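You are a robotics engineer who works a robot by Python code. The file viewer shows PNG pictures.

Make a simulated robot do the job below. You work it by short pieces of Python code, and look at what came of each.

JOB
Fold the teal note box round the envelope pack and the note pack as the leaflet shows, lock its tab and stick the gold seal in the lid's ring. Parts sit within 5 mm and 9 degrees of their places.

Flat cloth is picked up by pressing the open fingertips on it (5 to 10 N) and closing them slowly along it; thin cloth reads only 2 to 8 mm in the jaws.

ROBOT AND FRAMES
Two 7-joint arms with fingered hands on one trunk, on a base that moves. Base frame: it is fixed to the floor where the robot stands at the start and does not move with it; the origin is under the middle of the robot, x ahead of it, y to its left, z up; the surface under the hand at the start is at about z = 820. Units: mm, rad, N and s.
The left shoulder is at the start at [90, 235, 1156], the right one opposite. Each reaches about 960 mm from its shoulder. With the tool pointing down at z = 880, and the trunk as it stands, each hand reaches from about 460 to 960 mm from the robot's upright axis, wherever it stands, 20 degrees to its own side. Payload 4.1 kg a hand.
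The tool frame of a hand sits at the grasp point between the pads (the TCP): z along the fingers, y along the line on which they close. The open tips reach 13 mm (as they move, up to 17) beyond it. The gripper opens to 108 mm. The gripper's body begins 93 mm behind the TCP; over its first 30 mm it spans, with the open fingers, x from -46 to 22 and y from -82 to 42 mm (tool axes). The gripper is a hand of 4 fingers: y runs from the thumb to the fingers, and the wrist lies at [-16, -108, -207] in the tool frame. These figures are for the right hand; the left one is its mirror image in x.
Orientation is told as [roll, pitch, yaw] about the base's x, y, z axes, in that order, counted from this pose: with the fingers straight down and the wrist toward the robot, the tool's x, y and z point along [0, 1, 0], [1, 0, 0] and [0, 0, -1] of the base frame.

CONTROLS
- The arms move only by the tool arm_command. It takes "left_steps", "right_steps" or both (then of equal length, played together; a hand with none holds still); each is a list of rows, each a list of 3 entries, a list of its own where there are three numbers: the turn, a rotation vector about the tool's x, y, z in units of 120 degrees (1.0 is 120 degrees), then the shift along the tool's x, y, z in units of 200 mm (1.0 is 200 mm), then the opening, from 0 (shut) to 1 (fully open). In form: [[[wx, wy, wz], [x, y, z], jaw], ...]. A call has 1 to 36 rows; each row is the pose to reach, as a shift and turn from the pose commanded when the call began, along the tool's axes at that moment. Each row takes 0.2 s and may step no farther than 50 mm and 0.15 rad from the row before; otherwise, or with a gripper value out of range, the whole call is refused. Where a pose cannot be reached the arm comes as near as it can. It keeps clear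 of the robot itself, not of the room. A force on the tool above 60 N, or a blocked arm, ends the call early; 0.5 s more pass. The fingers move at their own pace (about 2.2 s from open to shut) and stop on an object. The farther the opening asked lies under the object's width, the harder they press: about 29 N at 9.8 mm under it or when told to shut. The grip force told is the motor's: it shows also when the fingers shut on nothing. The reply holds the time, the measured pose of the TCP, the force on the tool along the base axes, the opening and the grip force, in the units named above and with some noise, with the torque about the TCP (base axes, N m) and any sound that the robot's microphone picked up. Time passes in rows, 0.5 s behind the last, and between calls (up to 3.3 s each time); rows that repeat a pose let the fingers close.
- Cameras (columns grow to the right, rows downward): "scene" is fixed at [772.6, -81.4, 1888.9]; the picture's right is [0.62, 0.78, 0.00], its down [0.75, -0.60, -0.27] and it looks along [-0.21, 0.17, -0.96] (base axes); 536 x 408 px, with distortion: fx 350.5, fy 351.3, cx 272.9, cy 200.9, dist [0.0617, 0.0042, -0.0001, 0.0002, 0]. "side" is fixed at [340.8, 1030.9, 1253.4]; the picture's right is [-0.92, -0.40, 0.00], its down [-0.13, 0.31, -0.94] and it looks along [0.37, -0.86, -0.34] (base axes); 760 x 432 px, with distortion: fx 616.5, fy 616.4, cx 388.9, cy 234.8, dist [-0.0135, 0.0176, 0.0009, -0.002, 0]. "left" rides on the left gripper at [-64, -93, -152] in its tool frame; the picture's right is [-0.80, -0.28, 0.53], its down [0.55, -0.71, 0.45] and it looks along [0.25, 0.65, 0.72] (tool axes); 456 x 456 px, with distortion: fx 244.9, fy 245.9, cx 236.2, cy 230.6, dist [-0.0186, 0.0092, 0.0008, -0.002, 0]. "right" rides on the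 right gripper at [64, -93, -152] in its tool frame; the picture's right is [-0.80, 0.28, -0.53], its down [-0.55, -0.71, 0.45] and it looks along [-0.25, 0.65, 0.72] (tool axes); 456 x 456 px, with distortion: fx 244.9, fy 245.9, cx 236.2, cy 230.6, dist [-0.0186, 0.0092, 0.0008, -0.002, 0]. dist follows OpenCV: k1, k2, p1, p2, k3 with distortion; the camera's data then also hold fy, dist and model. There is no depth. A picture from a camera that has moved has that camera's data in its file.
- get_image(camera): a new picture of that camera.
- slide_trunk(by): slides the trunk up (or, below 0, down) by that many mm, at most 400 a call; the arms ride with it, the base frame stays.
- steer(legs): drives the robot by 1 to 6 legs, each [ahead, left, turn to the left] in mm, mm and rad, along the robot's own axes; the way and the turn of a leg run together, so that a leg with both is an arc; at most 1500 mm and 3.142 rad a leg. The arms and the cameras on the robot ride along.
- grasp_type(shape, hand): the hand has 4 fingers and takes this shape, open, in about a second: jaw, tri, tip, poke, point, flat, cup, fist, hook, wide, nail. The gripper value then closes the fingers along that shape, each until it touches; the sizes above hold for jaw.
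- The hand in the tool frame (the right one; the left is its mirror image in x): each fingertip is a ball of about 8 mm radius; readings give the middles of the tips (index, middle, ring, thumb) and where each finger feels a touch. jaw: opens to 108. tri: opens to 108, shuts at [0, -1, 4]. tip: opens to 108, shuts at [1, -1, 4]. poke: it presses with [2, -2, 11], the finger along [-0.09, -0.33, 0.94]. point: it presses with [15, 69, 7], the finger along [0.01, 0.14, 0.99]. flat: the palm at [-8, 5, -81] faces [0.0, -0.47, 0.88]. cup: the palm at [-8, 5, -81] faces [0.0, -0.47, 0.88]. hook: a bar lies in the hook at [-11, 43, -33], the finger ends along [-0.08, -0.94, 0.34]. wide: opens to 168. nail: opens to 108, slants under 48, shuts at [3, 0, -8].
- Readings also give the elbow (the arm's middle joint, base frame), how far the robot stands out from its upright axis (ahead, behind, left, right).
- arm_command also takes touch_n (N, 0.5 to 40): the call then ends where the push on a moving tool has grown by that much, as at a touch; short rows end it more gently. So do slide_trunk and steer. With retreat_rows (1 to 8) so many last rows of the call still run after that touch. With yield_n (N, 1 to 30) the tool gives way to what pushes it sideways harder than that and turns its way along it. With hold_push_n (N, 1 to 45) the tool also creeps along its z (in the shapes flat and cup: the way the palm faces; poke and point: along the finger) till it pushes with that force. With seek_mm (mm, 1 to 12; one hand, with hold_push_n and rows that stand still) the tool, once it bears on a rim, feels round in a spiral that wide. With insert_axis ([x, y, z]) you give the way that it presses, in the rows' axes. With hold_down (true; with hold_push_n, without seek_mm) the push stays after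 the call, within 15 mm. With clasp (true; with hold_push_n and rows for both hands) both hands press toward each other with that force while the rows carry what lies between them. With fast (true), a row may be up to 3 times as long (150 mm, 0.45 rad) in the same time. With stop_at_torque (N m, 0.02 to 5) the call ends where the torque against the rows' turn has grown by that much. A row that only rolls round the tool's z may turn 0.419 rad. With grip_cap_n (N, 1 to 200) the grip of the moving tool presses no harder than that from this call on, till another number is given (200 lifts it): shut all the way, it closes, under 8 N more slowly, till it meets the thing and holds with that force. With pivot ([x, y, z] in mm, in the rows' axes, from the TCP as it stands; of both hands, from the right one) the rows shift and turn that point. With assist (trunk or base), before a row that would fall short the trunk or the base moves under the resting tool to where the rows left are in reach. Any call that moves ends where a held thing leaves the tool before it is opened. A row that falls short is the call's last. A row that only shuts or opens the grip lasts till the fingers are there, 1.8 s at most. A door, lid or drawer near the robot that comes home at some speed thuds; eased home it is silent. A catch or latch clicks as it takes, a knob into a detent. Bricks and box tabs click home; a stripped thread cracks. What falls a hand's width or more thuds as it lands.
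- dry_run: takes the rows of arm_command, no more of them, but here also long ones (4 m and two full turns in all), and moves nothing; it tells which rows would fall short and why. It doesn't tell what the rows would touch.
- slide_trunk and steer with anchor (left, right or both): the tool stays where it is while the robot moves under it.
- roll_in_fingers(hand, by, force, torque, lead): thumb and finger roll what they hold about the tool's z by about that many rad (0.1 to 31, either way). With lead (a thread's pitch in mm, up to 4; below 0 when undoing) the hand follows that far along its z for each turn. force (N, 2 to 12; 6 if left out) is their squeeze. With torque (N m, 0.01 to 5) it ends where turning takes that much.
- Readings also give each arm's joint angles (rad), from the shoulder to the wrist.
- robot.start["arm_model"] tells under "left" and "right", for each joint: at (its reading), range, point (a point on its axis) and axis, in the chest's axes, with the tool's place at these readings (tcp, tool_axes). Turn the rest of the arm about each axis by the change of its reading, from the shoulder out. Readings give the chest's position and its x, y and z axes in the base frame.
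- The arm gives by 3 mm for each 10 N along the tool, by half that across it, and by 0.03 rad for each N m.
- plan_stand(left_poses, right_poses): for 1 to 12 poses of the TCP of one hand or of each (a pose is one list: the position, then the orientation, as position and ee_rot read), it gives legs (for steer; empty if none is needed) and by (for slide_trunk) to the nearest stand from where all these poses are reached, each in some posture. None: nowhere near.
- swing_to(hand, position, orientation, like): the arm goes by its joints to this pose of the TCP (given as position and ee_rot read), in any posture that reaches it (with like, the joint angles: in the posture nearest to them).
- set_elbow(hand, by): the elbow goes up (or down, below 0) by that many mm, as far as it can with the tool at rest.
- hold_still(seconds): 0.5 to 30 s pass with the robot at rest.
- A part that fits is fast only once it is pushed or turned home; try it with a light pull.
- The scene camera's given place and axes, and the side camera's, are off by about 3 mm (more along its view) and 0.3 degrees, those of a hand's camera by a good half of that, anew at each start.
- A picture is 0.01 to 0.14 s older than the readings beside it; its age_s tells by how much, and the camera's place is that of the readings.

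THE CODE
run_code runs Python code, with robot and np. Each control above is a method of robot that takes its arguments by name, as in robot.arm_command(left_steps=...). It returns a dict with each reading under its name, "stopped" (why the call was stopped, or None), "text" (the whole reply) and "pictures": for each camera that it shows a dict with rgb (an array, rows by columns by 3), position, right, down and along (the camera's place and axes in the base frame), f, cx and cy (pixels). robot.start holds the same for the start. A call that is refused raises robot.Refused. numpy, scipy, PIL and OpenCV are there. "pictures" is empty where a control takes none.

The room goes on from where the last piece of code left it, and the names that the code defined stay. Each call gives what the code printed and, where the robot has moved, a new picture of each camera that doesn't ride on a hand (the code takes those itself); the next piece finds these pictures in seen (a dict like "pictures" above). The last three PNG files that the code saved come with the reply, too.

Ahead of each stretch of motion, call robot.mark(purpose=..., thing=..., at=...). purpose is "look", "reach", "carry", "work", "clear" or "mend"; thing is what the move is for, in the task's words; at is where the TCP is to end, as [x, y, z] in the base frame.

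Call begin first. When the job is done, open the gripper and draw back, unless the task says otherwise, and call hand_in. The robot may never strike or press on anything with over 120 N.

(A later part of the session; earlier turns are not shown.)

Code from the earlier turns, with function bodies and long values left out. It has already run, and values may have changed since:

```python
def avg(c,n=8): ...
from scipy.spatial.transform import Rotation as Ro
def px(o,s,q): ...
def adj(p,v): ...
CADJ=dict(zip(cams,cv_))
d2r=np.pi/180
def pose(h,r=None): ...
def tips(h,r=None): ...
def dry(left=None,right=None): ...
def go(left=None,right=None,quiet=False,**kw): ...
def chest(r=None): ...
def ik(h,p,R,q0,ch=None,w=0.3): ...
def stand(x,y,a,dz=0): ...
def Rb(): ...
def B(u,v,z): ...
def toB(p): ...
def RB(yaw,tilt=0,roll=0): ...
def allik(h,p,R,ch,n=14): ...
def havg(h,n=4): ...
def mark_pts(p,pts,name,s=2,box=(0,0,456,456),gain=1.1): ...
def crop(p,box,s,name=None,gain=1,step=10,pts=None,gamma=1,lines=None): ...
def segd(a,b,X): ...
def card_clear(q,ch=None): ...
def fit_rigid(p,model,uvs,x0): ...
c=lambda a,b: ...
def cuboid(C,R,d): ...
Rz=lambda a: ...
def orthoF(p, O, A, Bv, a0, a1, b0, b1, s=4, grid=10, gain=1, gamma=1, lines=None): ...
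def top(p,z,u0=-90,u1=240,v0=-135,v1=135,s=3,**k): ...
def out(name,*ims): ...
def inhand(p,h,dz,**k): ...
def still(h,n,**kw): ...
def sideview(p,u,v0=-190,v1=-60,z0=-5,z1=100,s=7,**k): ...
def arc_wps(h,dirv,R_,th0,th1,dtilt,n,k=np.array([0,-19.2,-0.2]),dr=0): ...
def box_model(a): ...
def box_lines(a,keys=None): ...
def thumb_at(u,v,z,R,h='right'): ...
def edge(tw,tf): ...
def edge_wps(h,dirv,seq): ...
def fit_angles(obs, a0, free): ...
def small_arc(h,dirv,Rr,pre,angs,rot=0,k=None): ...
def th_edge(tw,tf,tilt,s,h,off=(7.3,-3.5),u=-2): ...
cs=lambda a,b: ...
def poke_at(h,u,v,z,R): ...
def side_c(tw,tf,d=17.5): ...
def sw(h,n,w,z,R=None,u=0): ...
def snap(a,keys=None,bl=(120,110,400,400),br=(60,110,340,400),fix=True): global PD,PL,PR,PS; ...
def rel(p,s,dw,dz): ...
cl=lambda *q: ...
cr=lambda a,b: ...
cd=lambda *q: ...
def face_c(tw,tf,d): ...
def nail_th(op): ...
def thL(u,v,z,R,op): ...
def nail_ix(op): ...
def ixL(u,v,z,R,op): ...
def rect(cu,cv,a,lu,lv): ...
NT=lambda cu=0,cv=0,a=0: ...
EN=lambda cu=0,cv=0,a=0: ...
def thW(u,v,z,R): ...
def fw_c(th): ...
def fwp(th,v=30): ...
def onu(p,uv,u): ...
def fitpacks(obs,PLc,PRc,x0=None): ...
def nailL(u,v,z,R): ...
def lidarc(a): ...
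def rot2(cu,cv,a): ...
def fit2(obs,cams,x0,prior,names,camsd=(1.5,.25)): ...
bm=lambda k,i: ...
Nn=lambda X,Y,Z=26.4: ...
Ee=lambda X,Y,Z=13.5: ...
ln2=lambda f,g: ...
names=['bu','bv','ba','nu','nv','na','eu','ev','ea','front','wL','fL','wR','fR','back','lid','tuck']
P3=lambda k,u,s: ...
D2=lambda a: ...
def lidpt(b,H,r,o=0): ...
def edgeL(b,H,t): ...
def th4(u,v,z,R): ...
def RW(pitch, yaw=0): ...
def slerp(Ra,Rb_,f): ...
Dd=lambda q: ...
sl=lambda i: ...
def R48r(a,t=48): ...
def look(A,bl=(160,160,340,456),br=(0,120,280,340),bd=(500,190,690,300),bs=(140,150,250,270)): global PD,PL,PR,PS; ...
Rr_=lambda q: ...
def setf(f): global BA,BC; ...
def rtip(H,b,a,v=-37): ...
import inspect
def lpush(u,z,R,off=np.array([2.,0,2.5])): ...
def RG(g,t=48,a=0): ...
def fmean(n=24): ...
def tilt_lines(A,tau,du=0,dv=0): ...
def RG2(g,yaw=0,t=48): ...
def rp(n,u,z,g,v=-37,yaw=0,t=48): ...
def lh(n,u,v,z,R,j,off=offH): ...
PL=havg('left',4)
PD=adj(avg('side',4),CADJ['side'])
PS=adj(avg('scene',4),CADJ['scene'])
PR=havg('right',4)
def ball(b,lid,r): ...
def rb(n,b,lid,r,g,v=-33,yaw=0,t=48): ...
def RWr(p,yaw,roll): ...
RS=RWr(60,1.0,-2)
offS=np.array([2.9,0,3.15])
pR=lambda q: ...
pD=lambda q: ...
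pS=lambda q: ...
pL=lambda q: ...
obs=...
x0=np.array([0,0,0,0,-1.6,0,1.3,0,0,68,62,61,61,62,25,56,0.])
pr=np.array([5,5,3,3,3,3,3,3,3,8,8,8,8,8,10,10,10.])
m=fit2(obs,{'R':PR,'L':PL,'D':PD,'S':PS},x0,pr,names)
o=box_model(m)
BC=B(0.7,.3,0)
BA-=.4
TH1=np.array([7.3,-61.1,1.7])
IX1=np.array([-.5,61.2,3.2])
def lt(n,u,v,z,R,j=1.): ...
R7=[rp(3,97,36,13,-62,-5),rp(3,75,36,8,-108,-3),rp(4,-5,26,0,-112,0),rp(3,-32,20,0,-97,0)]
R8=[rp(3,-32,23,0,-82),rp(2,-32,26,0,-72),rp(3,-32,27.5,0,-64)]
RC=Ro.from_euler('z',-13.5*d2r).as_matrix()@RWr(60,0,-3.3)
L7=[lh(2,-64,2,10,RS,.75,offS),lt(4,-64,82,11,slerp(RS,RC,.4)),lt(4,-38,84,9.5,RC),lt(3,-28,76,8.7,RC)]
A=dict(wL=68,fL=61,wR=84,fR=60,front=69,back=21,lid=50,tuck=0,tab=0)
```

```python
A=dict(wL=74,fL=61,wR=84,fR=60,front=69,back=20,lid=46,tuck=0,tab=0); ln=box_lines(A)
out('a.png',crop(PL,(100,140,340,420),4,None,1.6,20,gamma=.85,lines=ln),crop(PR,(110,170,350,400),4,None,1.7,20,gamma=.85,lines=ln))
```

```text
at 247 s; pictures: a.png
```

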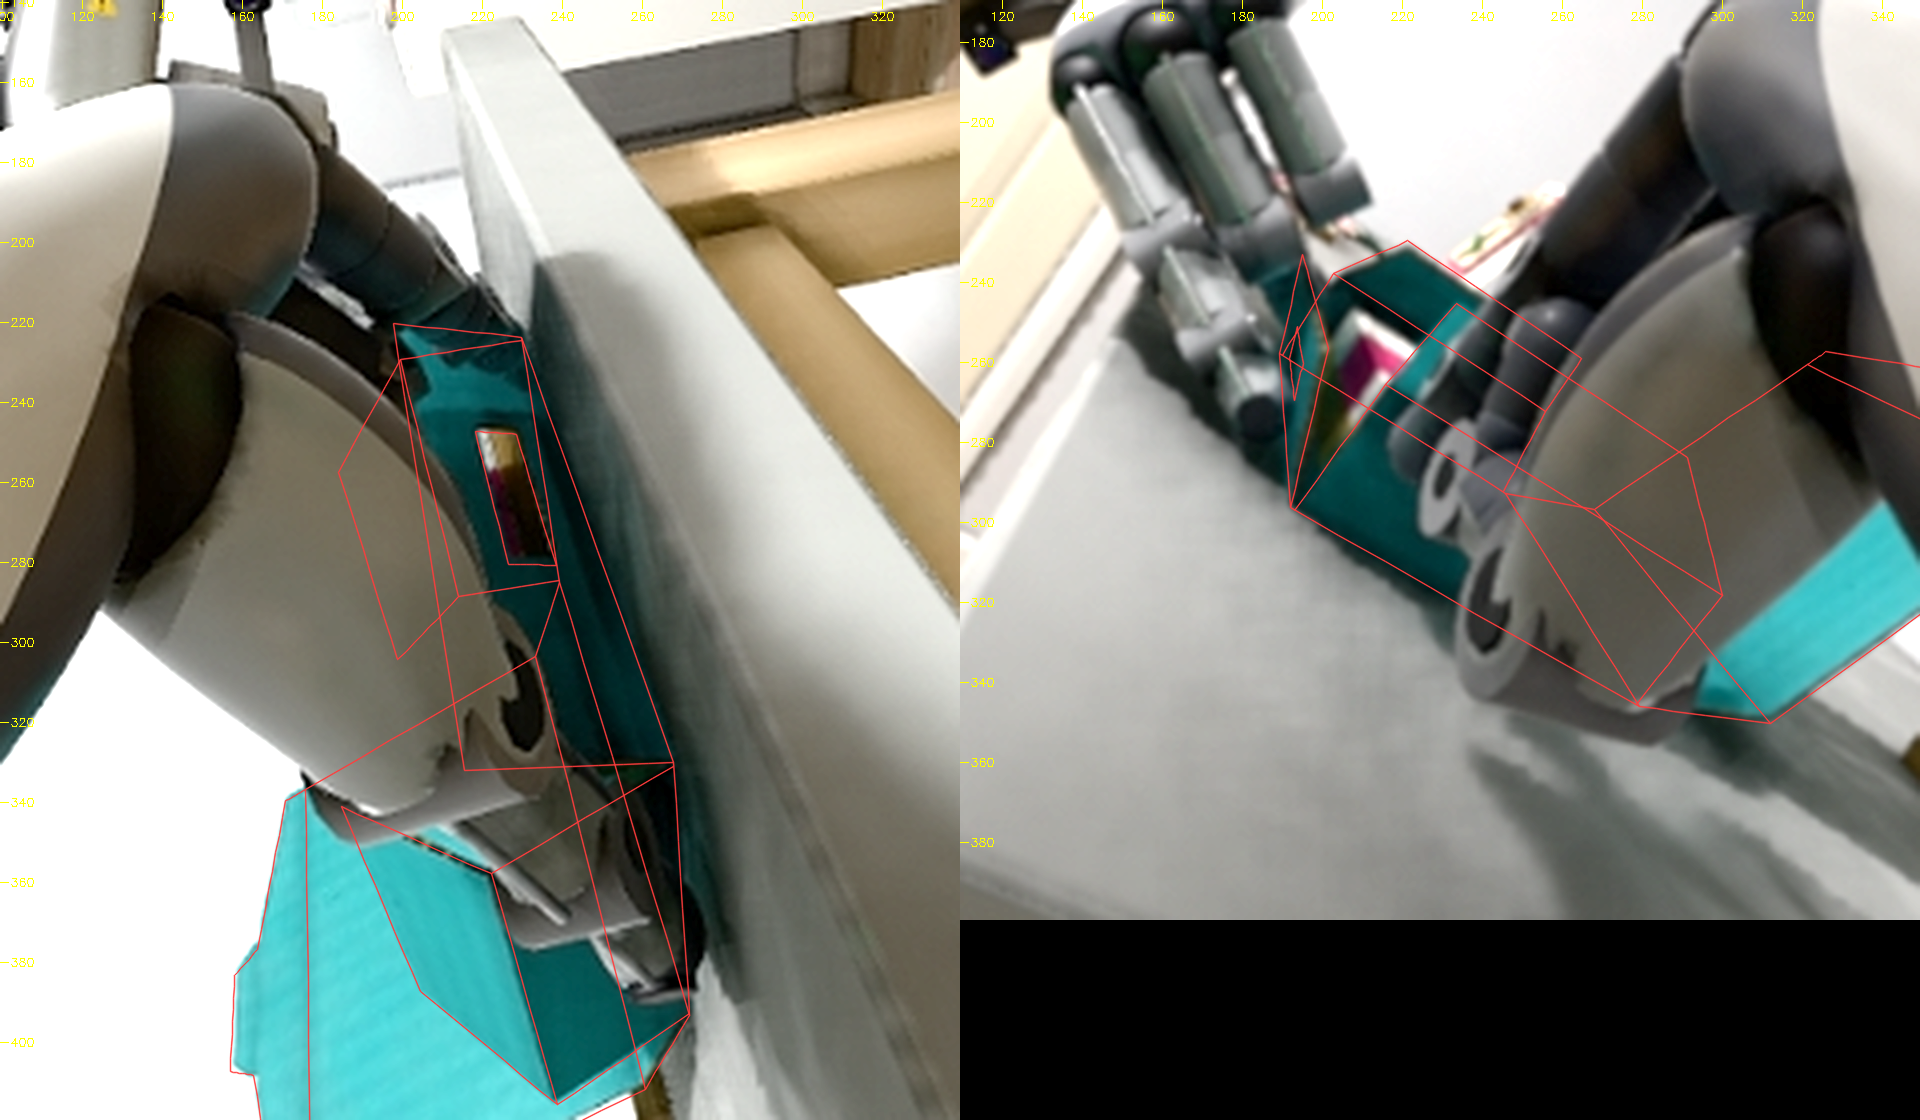

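```python
pl,Rl=pose('left')
R8=[rp(4,-32,27.5,0,-61.3)]
robot.mark(purpose='mend',thing='right side wall of the note box: crease it in again',at=R8[0][1].tolist())
r=go([(4,pl+Rb()@[0,-3,0],None,None)],R8)
print(np.round([toB(t) for t in tips('left')[[0,3]]],1), np.round(toB(tips('right')[0]),1))
def look2(A,bl,br,bd=(500,160,660,290),bs=(160,175,245,260),sl_=4,sr=4,lines=True):
    global PL,PR,PD,PS
    PL=havg('left',4);PD=adj(avg('side',4),CADJ['side']);PS=adj(avg('scene',4),CADJ['scene']);PR=havg('right',4); ln=box_lines(A) if lines else None
    out('a.png',crop(PL,bl,sl_,None,1.6,20,gamma=.85,lines=ln),crop(PR,br,sr,None,1.7,20,gamma=.85,lines=ln))
    out('b.png',crop(PD,bd,6,None,1.7,20,lines=ln),crop(PS,bs,9,None,1.5,20,gamma=.85,lines=ln))
A=dict(wL=82,fL=61,wR=105,fR=60,front=69,back=20,lid=46,tuck=0,tab=0)
look2(A,(150,200,300,420),(170,210,260,310),sr=8)
```

```text
t 248.6 stopped: None
left [389.4 -68.5 827.3] [  59.99   -3.09 -113.9 ] F [-0.3, 1.7, 0.3] T [0.01, 0.02, -0.01] open 106.4 grip 0.1 nail
   tips [[-0.7, 60.5, 3.8], [10.2, -3.9, -51.1], [27.1, -7.6, -59.2], [7.1, -61.7, 1.9]] q [0.791, 0.852, -1.354, 1.993, -0.188, -0.37, 0.054] elb [204.7, 431.4, 979.5]
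right [ 393.1 -151.5  850.2] [ -0.17 -47.67  79.13] F [0.7, 0.5, -0.3] T [-0.01, 0.0, 0.04] open 0.1 grip 0.1 poke
   tips [[3.1, 1.4, 2.6], [-9.8, -3.7, -50.8], [-27.3, -6.7, -58.7], [5.9, -3.1, -44.7]] q [0.525, 0.475, -0.213, 1.578, 1.927, -1.243, -1.126] elb [22.8, -412.4, 869.4]
  > left_touch: [-, -, -, [5.2, -42.5, -20.3]]
  > right_touch: [[4.9, 3.5, 11.8], -, -, -]
  > left joints allow a turn about the tool's z of: [2.269, -1.396]
  > right joints allow a turn about the tool's z of: [3.491, -2.269]
[[-58.1 -43.8   6.8]
 [-28.   74.9   7.9]] [-31.2 -62.1  28.2]
at 249 s; pictures: scene, side, a.png, b.png
```

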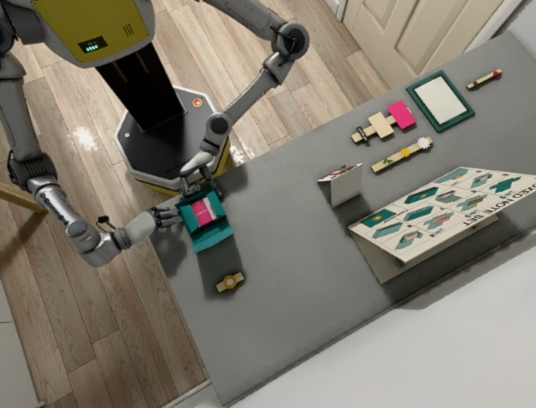

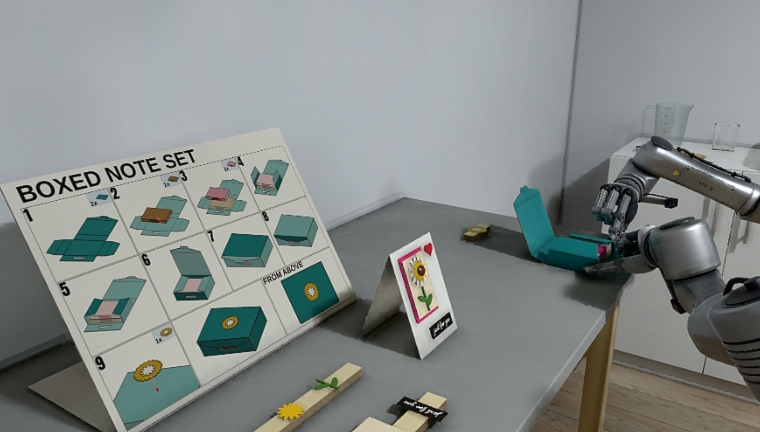

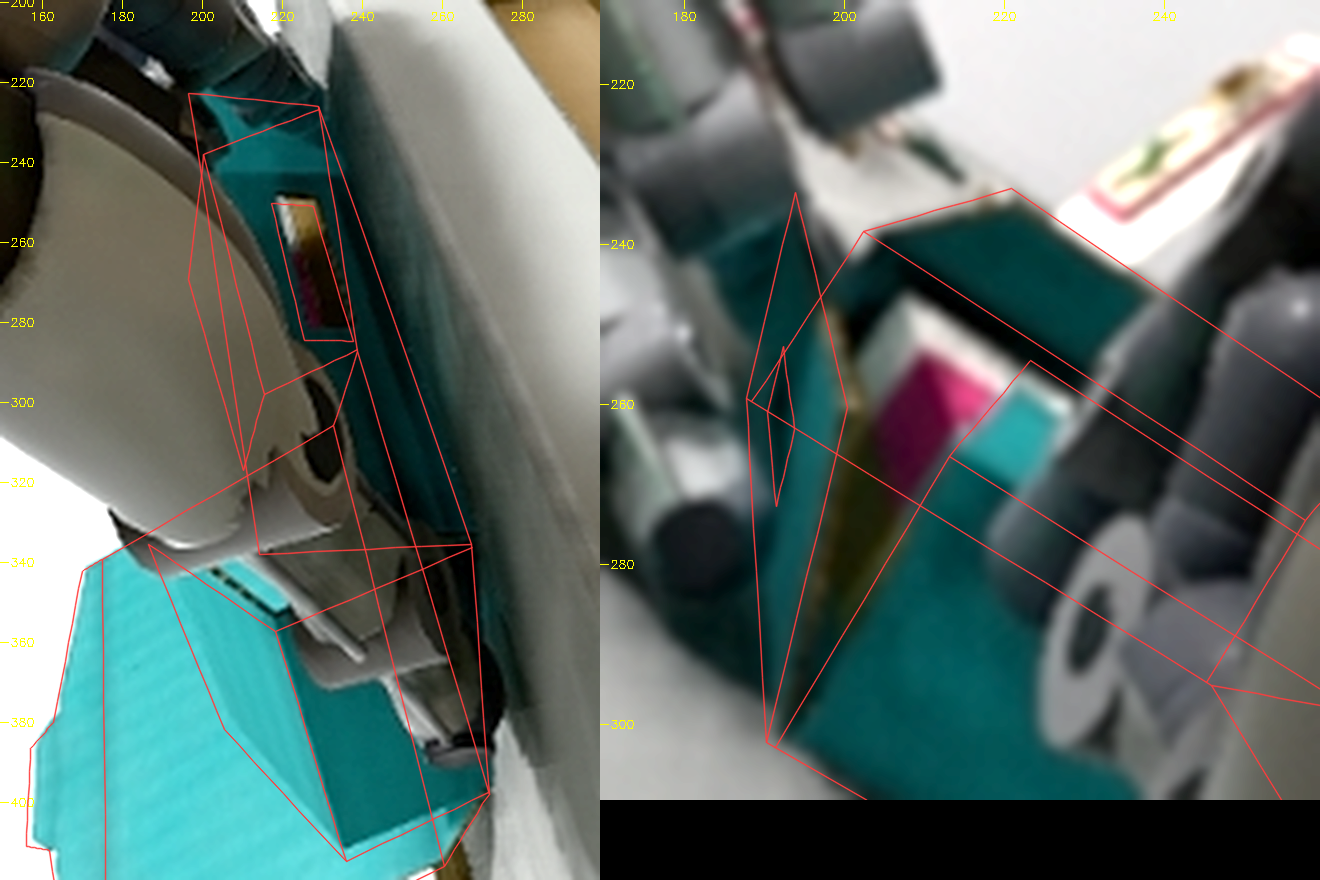

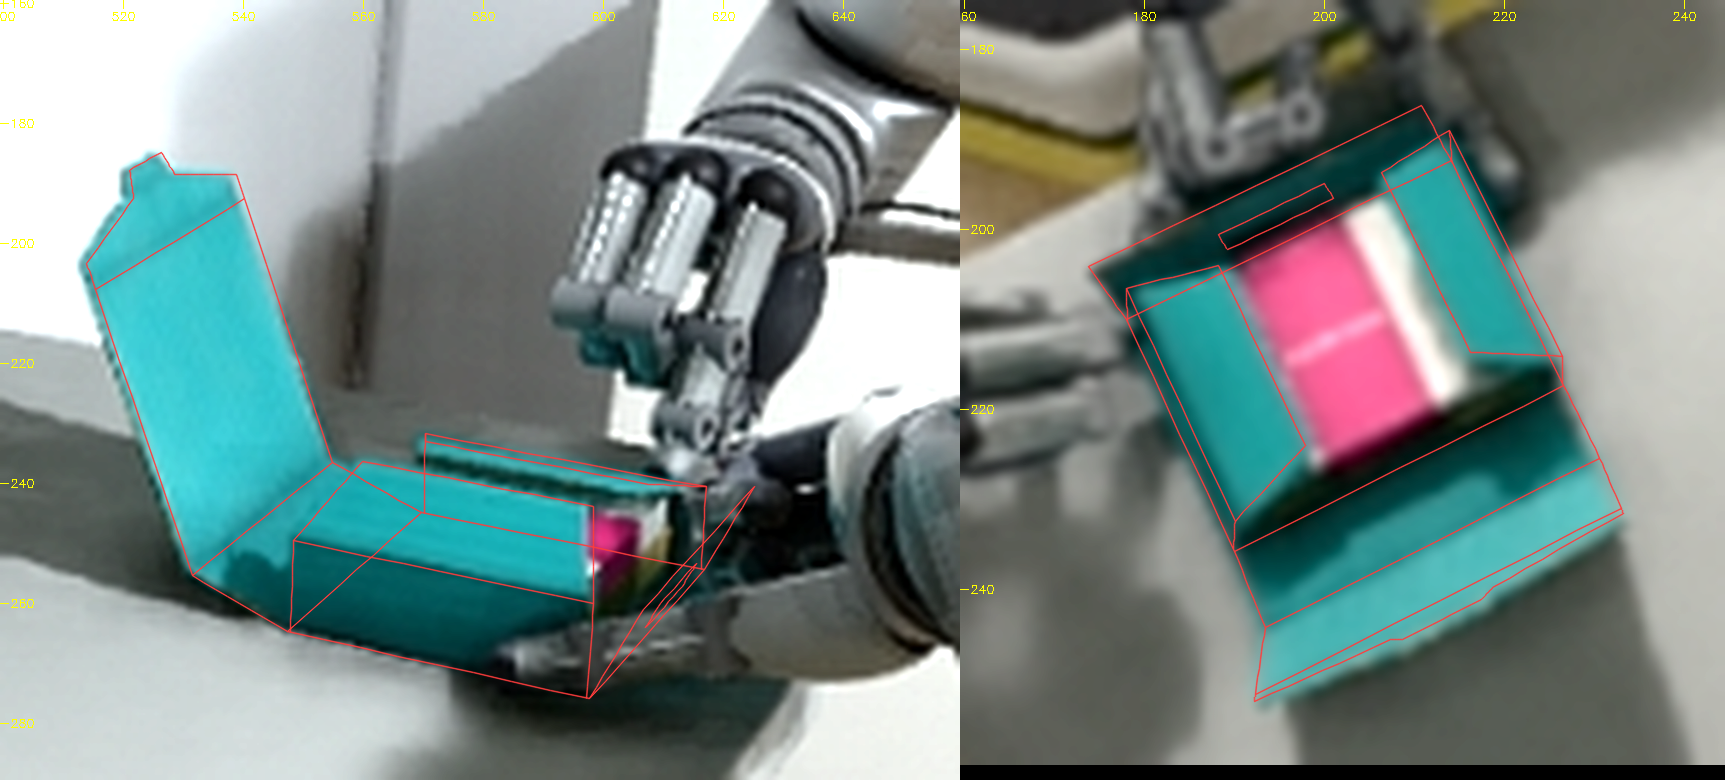

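```python
RS=RWr(60,0.6,-2)
L9=[lt(3,-29,81,9.5,RC),lt(3,-60,80,11,slerp(RS,RC,.5)),lh(4,-65,-2,10,RS,.7,offS),lh(3,-58,-5,8.8,RS,.67,offS)]
R9=[rp(3,-30,-88,26,0) if False else rp(3,-30,26,0,-90),rp(2,-8,27,0,-106),rp(3,62,25,10,-106,-3),rp(3,94,20,16,-84,-6),rp(3,95,19,16,-52,-6)]
dry(L9,R9)
robot.mark(purpose='reach',thing='lid and back wall of the note box',at=R9[-1][1].tolist())
r=go(L9,R9)
print(np.round([toB(t) for t in tips('left')[[0,3]]],1), np.round(toB(tips('right')[0]),1))
A=dict(wL=61,fL=61.5,wR=61.5,fR=60,front=71,back=21,lid=47,tuck=0,tab=0)
look2(A,(130,220,290,440),(20,150,300,350),sr=4)
```

```text
{'left_steps': (14, array([11.34,  0.05])), 'right_steps': (14, array([27.35,  0.08]))}
every row is in reach
left fingertips at the last pose, as now bent (base frame): [[363.0, -147.0, 829.0], [333.0, -75.0, 863.0], [335.0, -71.0, 882.0], [387.0, -27.0, 832.0]]
right fingertips at the last pose, as now bent (base frame): [[518.0, -159.0, 842.0], [524.0, -207.0, 870.0], [539.0, -220.0, 868.0], [511.0, -197.0, 871.0]]
t 252.5 stopped: None
left [371.8 -86.8 828.6] [  59.99   -1.55 -100.15] F [0.6, -0.4, 0.5] T [-0.01, -0.01, 0.01] open 74.9 grip 0.1 nail
   tips [[0.0, 43.3, 4.3], [10.2, -3.9, -51.1], [27.7, -8.3, -60.3], [4.8, -45.2, 2.9]] q [0.759, 0.707, -1.361, 2.079, -0.258, -0.808, 0.103] elb [203.4, 390.7, 939.9]
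right [ 518.5 -162.3  842.2] [ 23.38 -45.89  56.21] F [-0.1, 0.3, 0.2] T [-0.02, 0.02, 0.0] open 0.1 grip 0.1 poke
   tips [[3.5, -0.2, 3.3], [-9.8, -3.7, -50.8], [-27.3, -6.7, -58.7], [5.9, -3.1, -44.7]] q [0.906, 0.358, -0.195, 0.817, 1.957, -1.346, -1.173] elb [143.1, -354.4, 956.2]
  > left joints allow a turn about the tool's z of: [2.967, -1.745]
  > right joints allow a turn about the tool's z of: [3.316, 0.0]
[[-56.9 -48.7   6.3]
 [-56.6  39.9   8.8]] [ 93.3 -49.6  19.6]
at 253 s; pictures: scene, side, a.png, b.png
```

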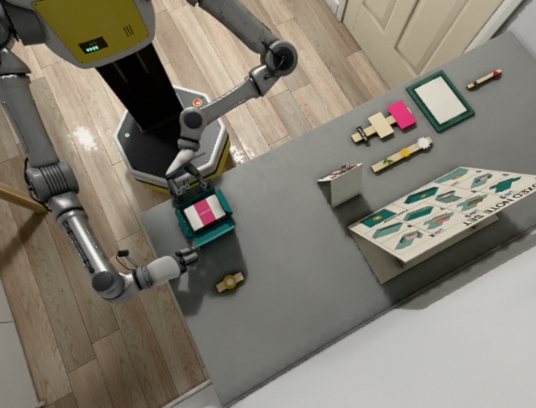

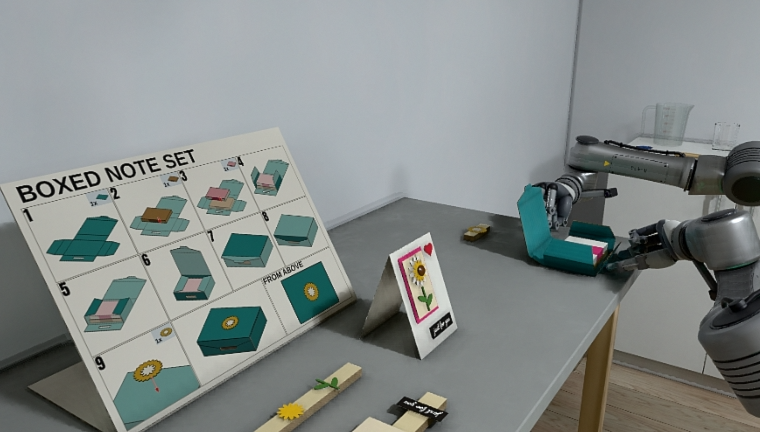

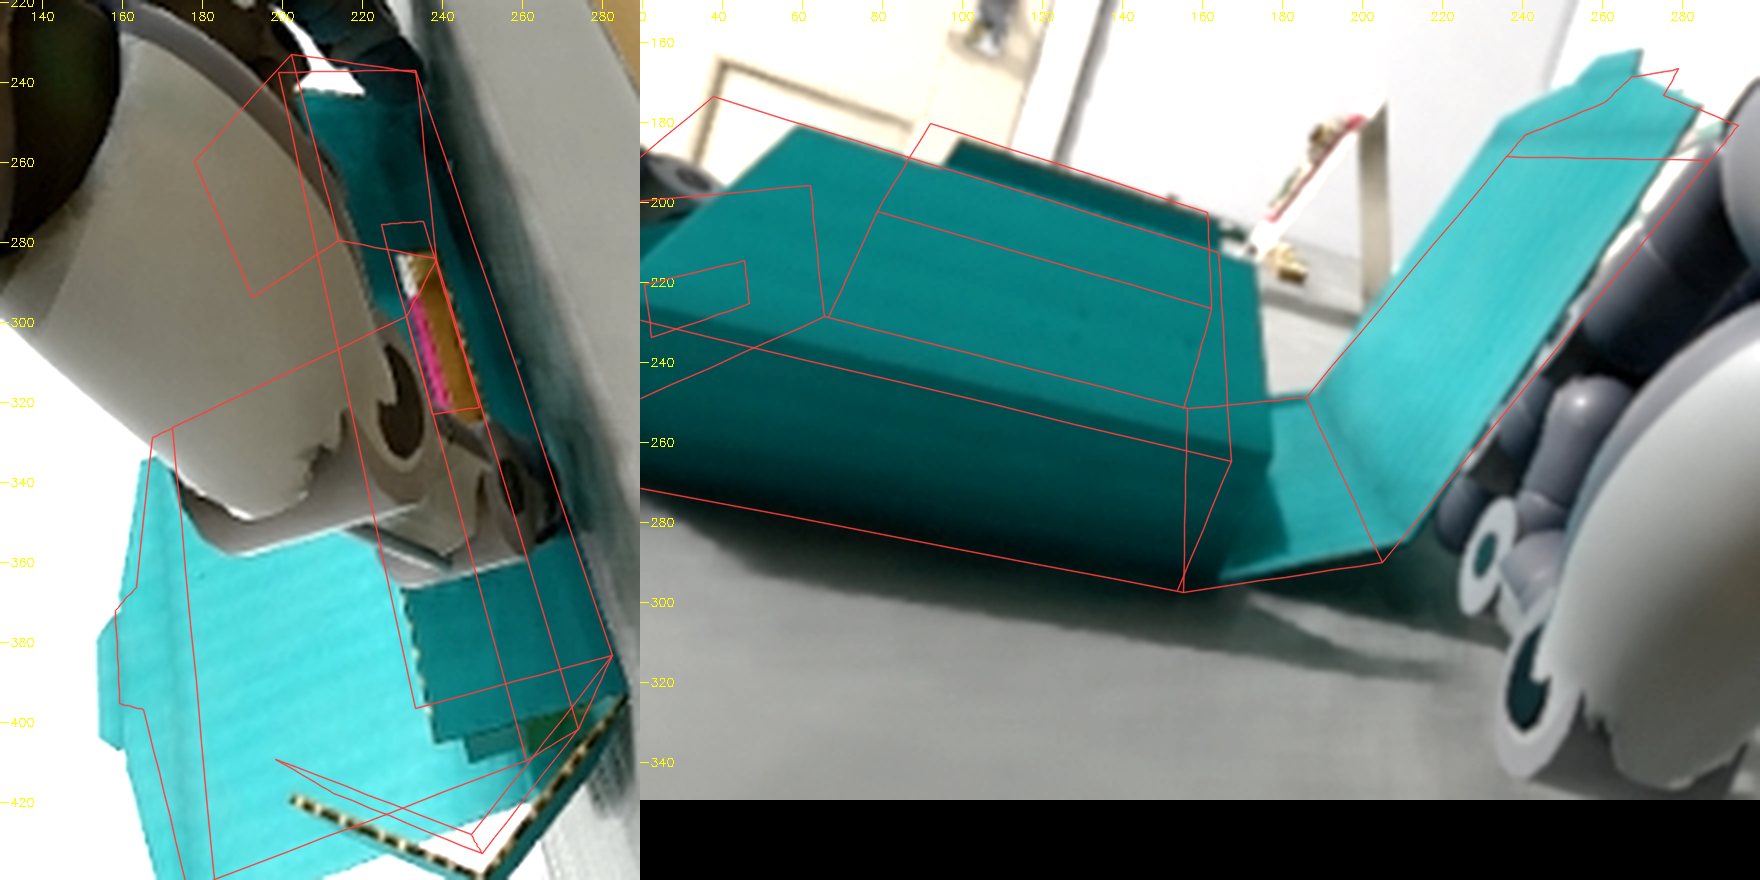

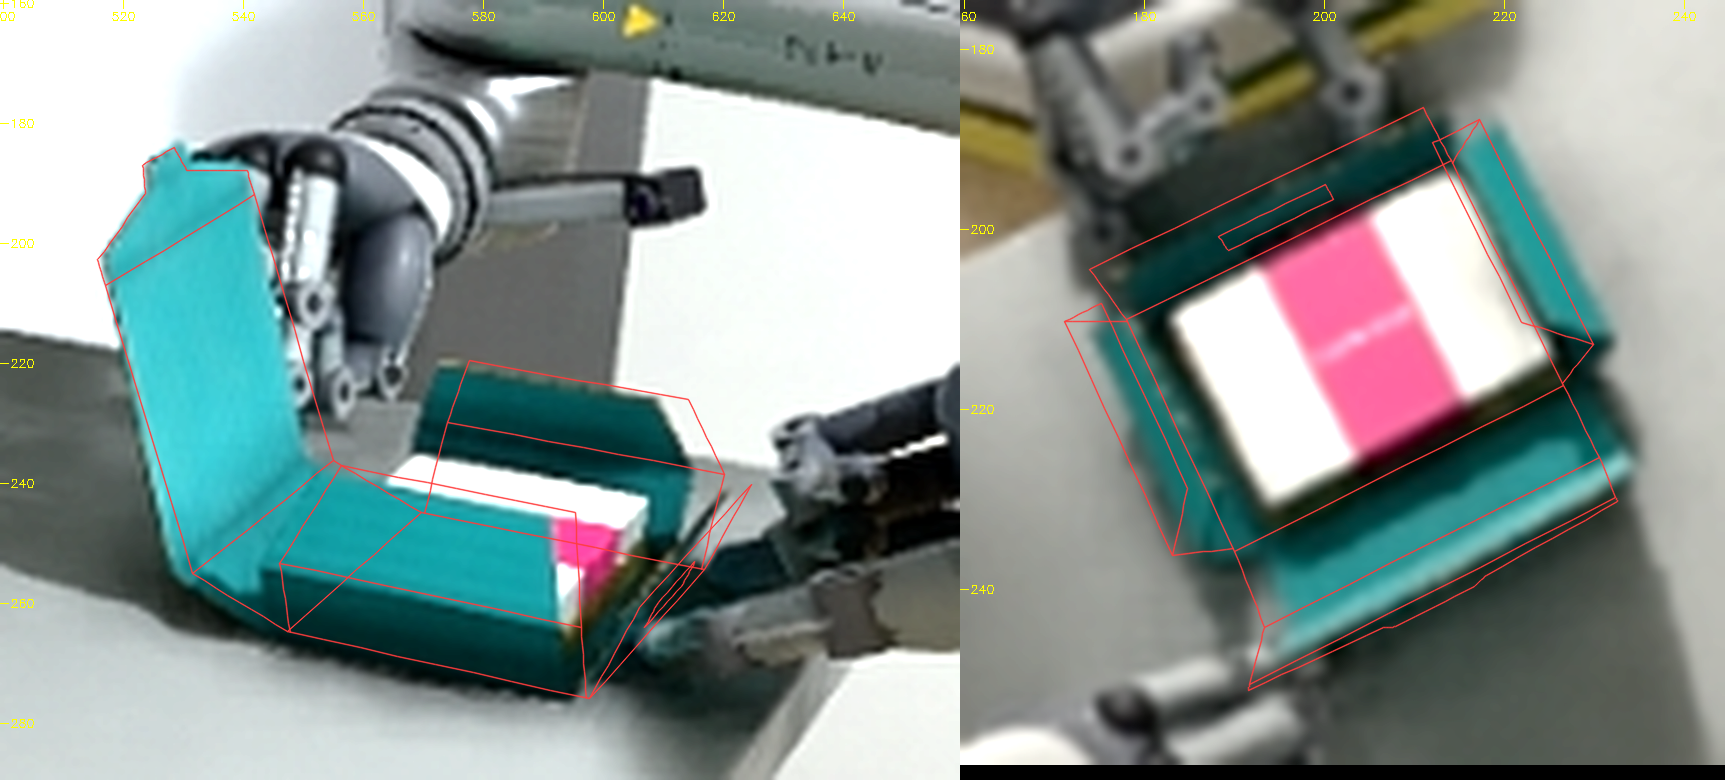

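```python
out('a.png',crop(PR,(0,150,300,320),6,None,2.0,10,gamma=.8))
out('b.png',crop(PD,(510,175,625,285),8,None,2.0,10,gamma=.85),crop(PS,(165,180,240,255),12,None,1.7,10,gamma=.8))
out('c.png',crop(PL,(140,230,300,456),5,None,1.8,10,gamma=.8))
```

```text
at 253 s; pictures: a.png, b.png, c.png
```

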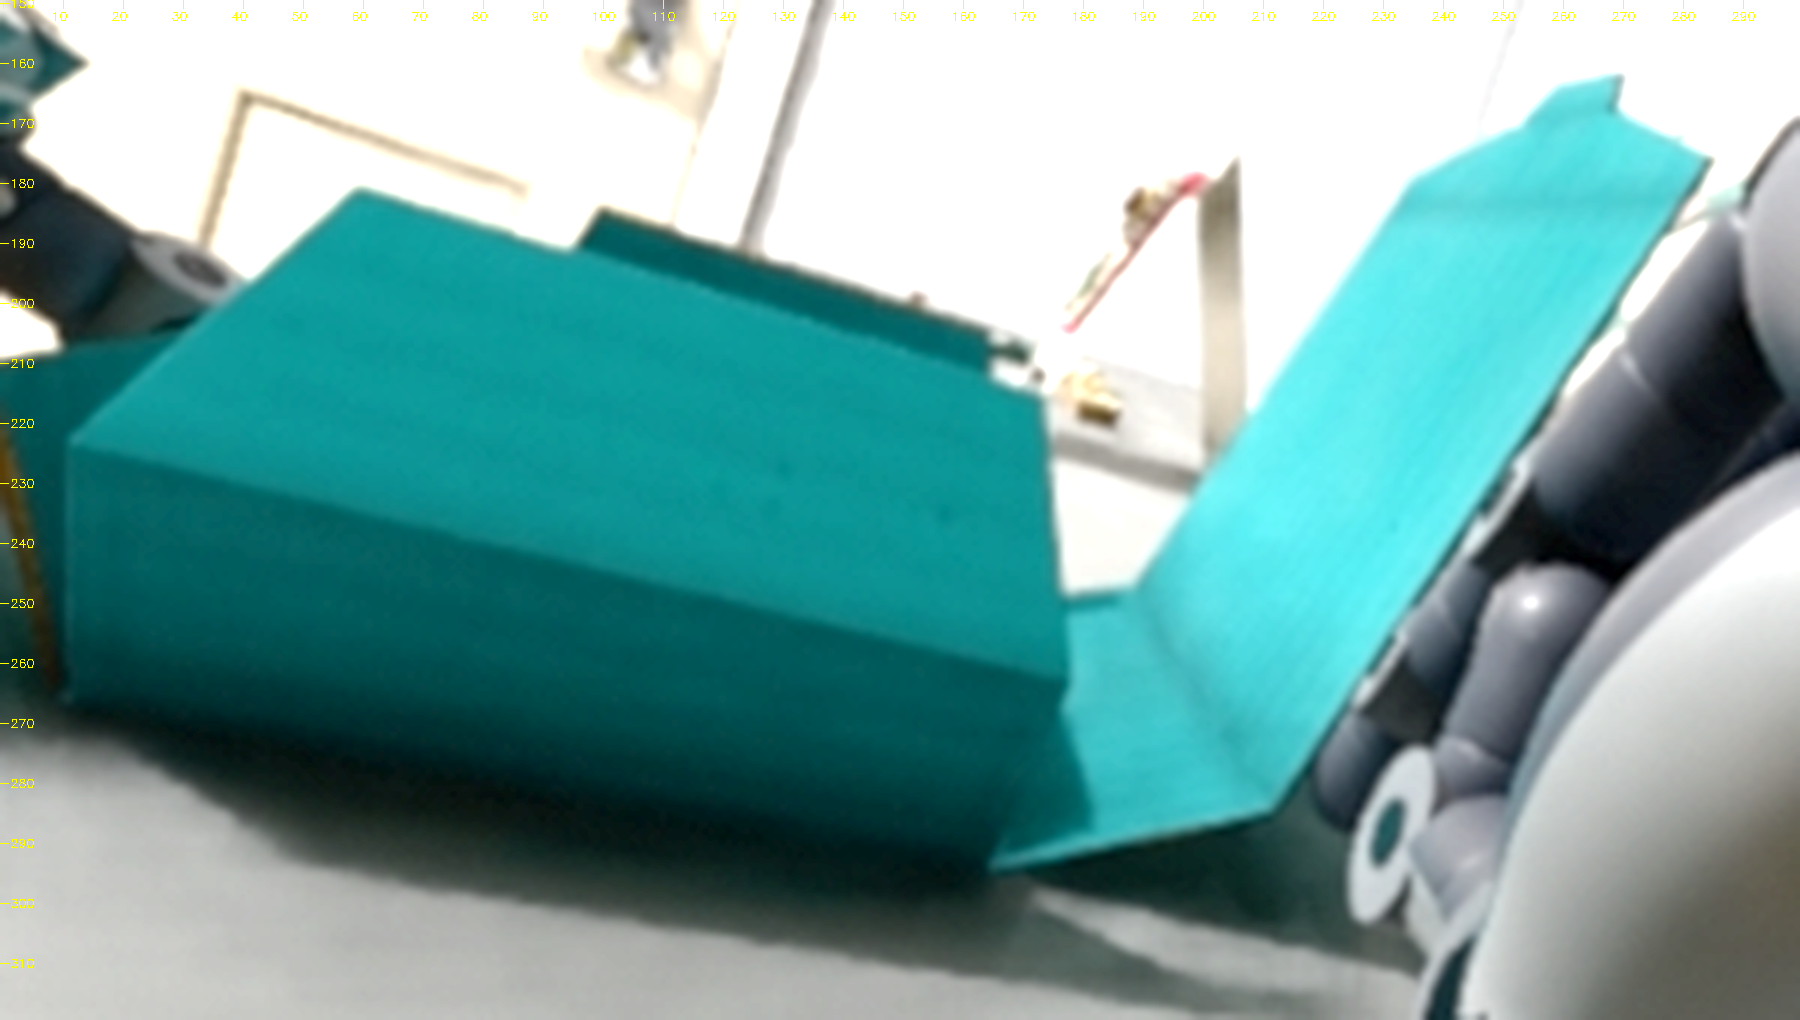

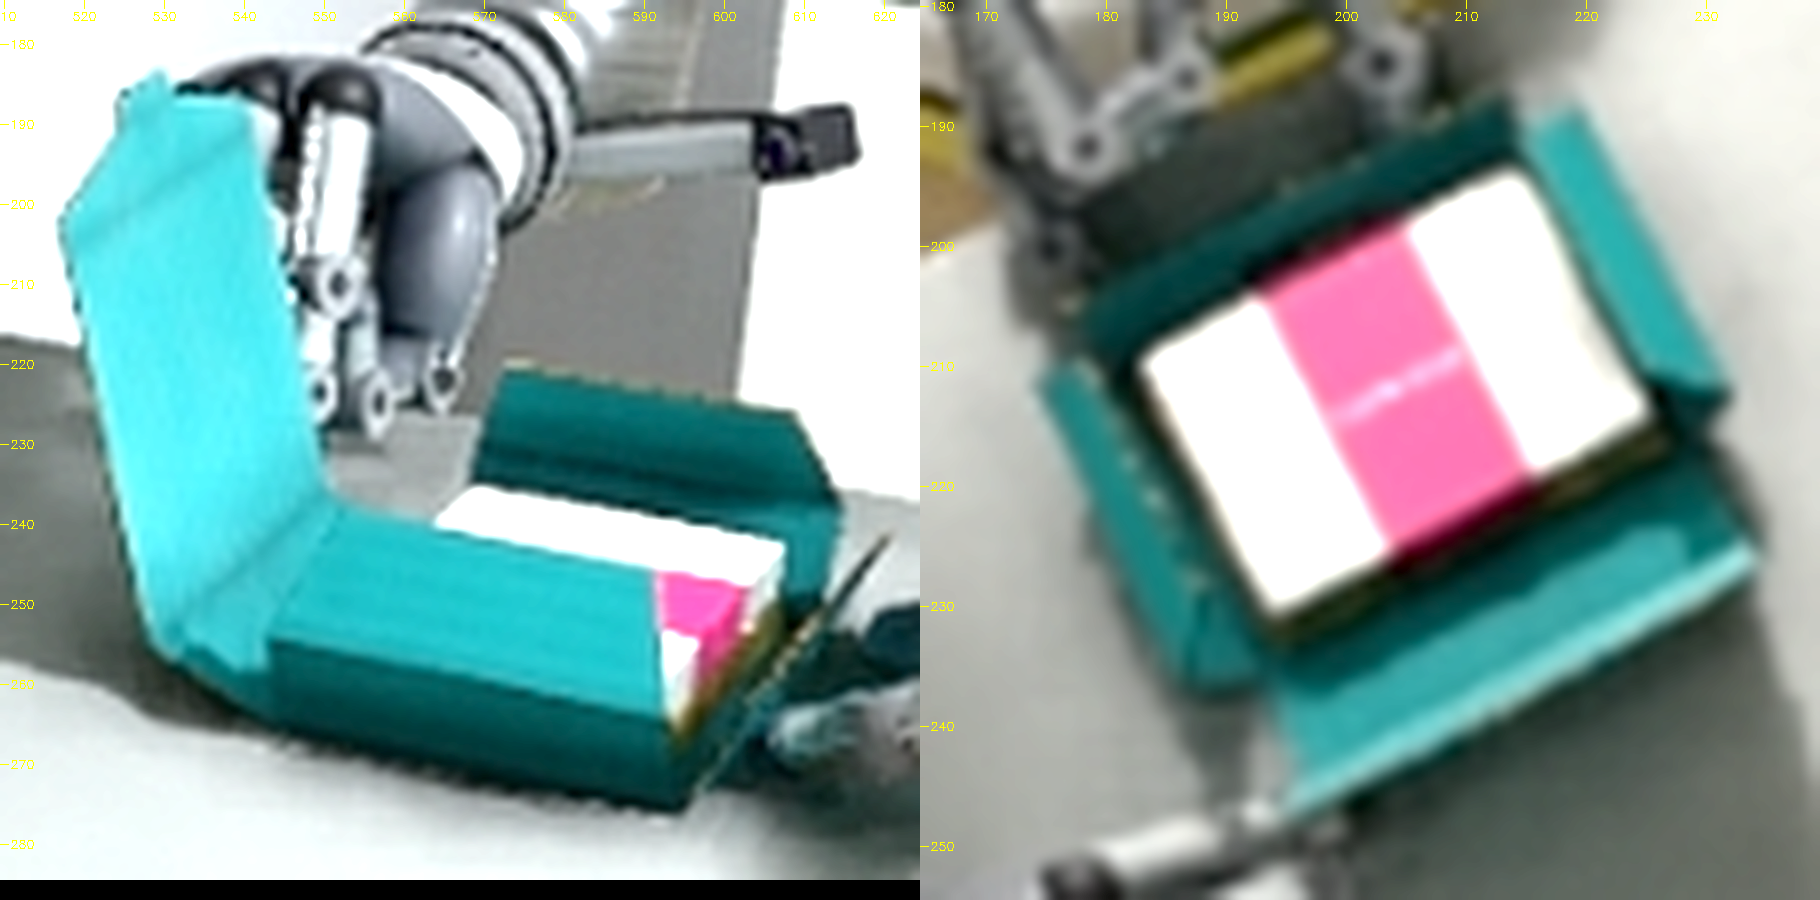

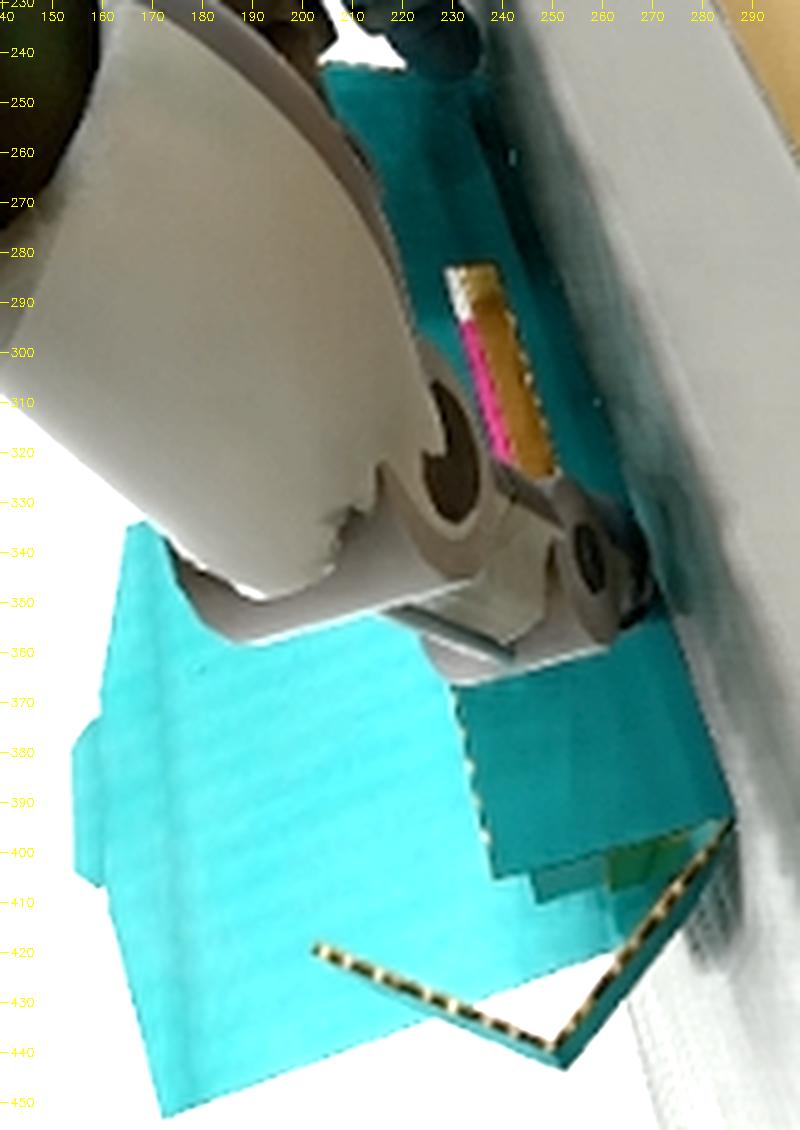

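```python
pR=lambda q:px((0,150),6,q); pD=lambda q:px((510,175),8,q); pS=lambda q:px((165,180),12,(q[0]-920,q[1])); pL=lambda q:px((140,230),5,q)
obs=[('R',pR((600,207)),bm('fL',2)),('R',pR((990,332)),bm('fL',1)),('R',pR((1044,395)),bm('fR',1)),('R',pR((1070,682)),bm('wR',1)),('R',pR((990,870)),bm('floor',1)),('R',pR((72,440)),bm('wR',2)),('R',pR((66,706)),bm('floor',2)),
('R',pR((1273,813)),bm('back',2)),('R',pR((1137,588)),bm('back',1)),('R',pR((1713,158)),bm('tuck',6)),('R',pR((1410,180)),bm('tuck',1)),('R',pR((356,186)),bm('fR',2)),
('L',pL((313,948)),bm('fL',2)),('L',pL((554,1050)),bm('wL',2)),('L',pL((567,1070)),bm('wL',1)),('L',pL((735,817)),bm('floor',3)),('L',pL((492,880)),bm('front',1)),('L',pL((162,1118)),bm('tuck',1)),('L',pL((497,265)),sl(3)),('L',pL((444,267)),sl(2)),('L',pL((320,62)),bm('front',2)),
('D',pD((503,363)),bm('fR',1)),('D',pD((797,410)),bm('fR',2)),('D',pD((842,508)),bm('wR',2)),('D',pD((270,637)),bm('wL',1)),('D',pD((667,718)),bm('wL',2)),('D',pD((684,812)),bm('floor',3)),('D',pD((653,571)),bm('fL',2)),('D',pD((162,657)),bm('back',1)),('D',pD((890,533)),bm('front',2)),('D',pD((57,218)),bm('tuck',1)),
('S',pS((1035,385)),bm('wR',2)),('S',pS((1183,693)),bm('wR',1)),('S',pS((1578,105)),bm('wL',2)),('S',pS((1730,395)),bm('wL',1)),('S',pS((1505,92)),bm('front',1)),('S',pS((1070,308)),bm('front',2)),
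('S',pS((1135,358)),Nn(-37.2,-52.3)),('S',pS((1518,165)),Nn(-37.2,52.3)),('S',pS((1652,415)),Nn(37.2,52.3)),('S',pS((1272,618)),Nn(37.2,-52.3)),('D',pD((787,542)),Nn(-37.2,-52.3)),('D',pD((468,487)),Nn(37.2,-52.3)),('L',pL((536,905)),Nn(-37.2,52.3,26.4))]
x0=np.array([5,6,0,0,0,0,1.3,0,0,68,62,61,61,60,22,50,0.]); pr=np.array([8,8,3,5,5,3,3,3,3,8,8,8,8,8,10,10,10.])
m=fit2(obs[:-1],{'R':PR,'L':PL,'D':PD,'S':PS},x0,pr,names)
o=box_model(m); print(o['fL'][1],o['fR'][1])
```

```text
cams [-0.2 -3.   0.8  0.2  0.2  0.2  0.4  0.5  0.4 -0.2  0.   0.1  0.   0.1 -0.   0.  -0.  -0.  -0.   0.   0.   0.   0.  -0. ]
{'bu': (5.6, 0.9), 'bv': (7.0, 1.2), 'ba': (1.4, 0.2), 'nu': (-0.4, 1.0), 'nv': (2.6, 1.3), 'na': (0.3, 0.8), 'eu': (1.3, 3.0), 'ev': (-0.0, 3.0), 'ea': (-0.0, 3.0), 'front': (66.4, 1.4), 'wL': (60.6, 0.6), 'fL': (62.3, 0.9), 'wR': (63.4, 1.0), 'fR': (58.5, 1.4), 'back': (23.7, 0.8), 'lid': (49.6, 1.3), 'tuck': (-0.0, 10.0)}
[[-0.7, -0.1], [0.4, -0.1], [0.1, -0.1], [0.1, -0.0], [1.0, 0.1], [0.0, 1.1], [-0.7, -1.6], [-0.7, 0.5], [-0.6, -0.1], [-0.1, -0.2], [0.3, 0.0], [0.6, -0.0], [-0.2, -0.1], [0.7, -0.2], [0.3, -0.1], [-0.6, 0.3], [0.1, 0.2], [-0.0, 0.1], [-0.0, -0.4], [0.3, -0.4], [-0.5, 1.9], [0.1, -0.1], [0.2, 0.3], [0.5, 0.3], [-0.9, 0.0], [0.1, 0.3], [-0.7, 0.3], [0.6, -0.6], [-1.8, -1.4], [0.5, -0.3], [-0.1, 0.1], [0.0, -0.1], [0.4, -0.1], [0.1, -0.1], [0.8, 0.4], [-0.4, -0.8], [-0.8, -0.0], [0.8, 0.4], [-0.3, 0.4], [-0.5, -0.1], [0.1, -0.3], [-0.4, 0.3], [0.5, 0.1]]
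[35.   59.66 55.29] [ 35.   -58.74  56.32]
at 253 s; pictures: none, as the robot has not moved
```

```python
ob2=obs[:-1]+[('L',pL((536,905)),Nn(37.2,52.3,26.4)),('L',pL((612,895)),Ee(38.5,55.5))]
m=fit2(ob2,{'R':PR,'L':PL,'D':PD,'S':PS},x0,pr,names)
BC=B(m['bu'],m['bv'],0); BA+=m['ba']; BCb=BC.copy(); BCa=BC.copy(); BAa=BAb=BA
PS8=adj(avg('scene',12),CADJ['scene'])
def rect(hu,hv,z,du=0,dv=0): return np.array([B(du+a*hu,dv+b*hv,z) for a,b in [(1,1),(1,-1),(-1,-1),(-1,1),(1,1)]])
ln=box_lines(m,['floor','wL','wR','fL','fR'])+[rect(37.2,52.3,26.4),rect(38.5,55.5,13.5)]
out('a.png',crop(PS8,(168,183,238,245),14,None,1.0,10),crop(PS8,(168,183,238,245),14,None,1.0,10,lines=ln))
out('b.png',crop(PL,(225,375,300,450),12,None,2.2,10,gamma=.8),crop(PL,(225,375,300,450),12,None,2.2,10,gamma=.8,lines=ln))
print(BC,BA)
```

```text
cams [-0.2 -3.   0.8  0.2  0.2  0.2  0.4  0.5  0.4 -0.2  0.   0.1  0.   0.1 -0.   0.  -0.  -0.  -0.   0.   0.   0.   0.  -0. ]
{'bu': (5.6, 0.9), 'bv': (6.9, 1.2), 'ba': (1.4, 0.2), 'nu': (-0.4, 1.0), 'nv': (2.7, 0.6), 'na': (0.3, 0.8), 'eu': (1.1, 2.9), 'ev': (1.0, 1.6), 'ea': (0.9, 2.8), 'front': (66.3, 1.4), 'wL': (60.6, 0.6), 'fL': (62.3, 0.9), 'wR': (63.5, 1.0), 'fR': (58.5, 1.4), 'back': (23.7, 0.8), 'lid': (49.6, 1.3), 'tuck': (-0.0, 10.0)}
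[[-0.7, -0.1], [0.4, -0.1], [0.1, -0.1], [0.1, -0.0], [1.0, 0.1], [0.0, 1.1], [-0.7, -1.6], [-0.7, 0.5], [-0.6, -0.1], [-0.1, -0.2], [0.4, 0.0], [0.6, 0.0], [-0.3, -0.1], [0.7, -0.2], [0.2, -0.1], [-0.6, 0.3], [0.1, 0.2], [-0.1, 0.1], [-0.0, -0.4], [0.3, -0.4], [-0.5, 1.9], [0.1, -0.1], [0.2, 0.3], [0.5, 0.3], [-0.9, 0.0], [0.1, 0.2], [-0.7, 0.3], [0.6, -0.6], [-1.8, -1.4], [0.5, -0.3], [-0.1, 0.1], [0.0, -0.1], [0.4, -0.1], [0.1, -0.1], [0.7, 0.4], [-0.5, -0.8], [-0.8, -0.0], [0.9, 0.4], [-0.3, 0.4], [-0.5, -0.1], [0.1, -0.3], [-0.4, 0.3], [0.5, 0.1], [0.4, -0.1], [-0.3, 0.0]]
[439.62 -87.06 821.3 ] -9.33401095402707
at 253 s; pictures: a.png, b.png
```

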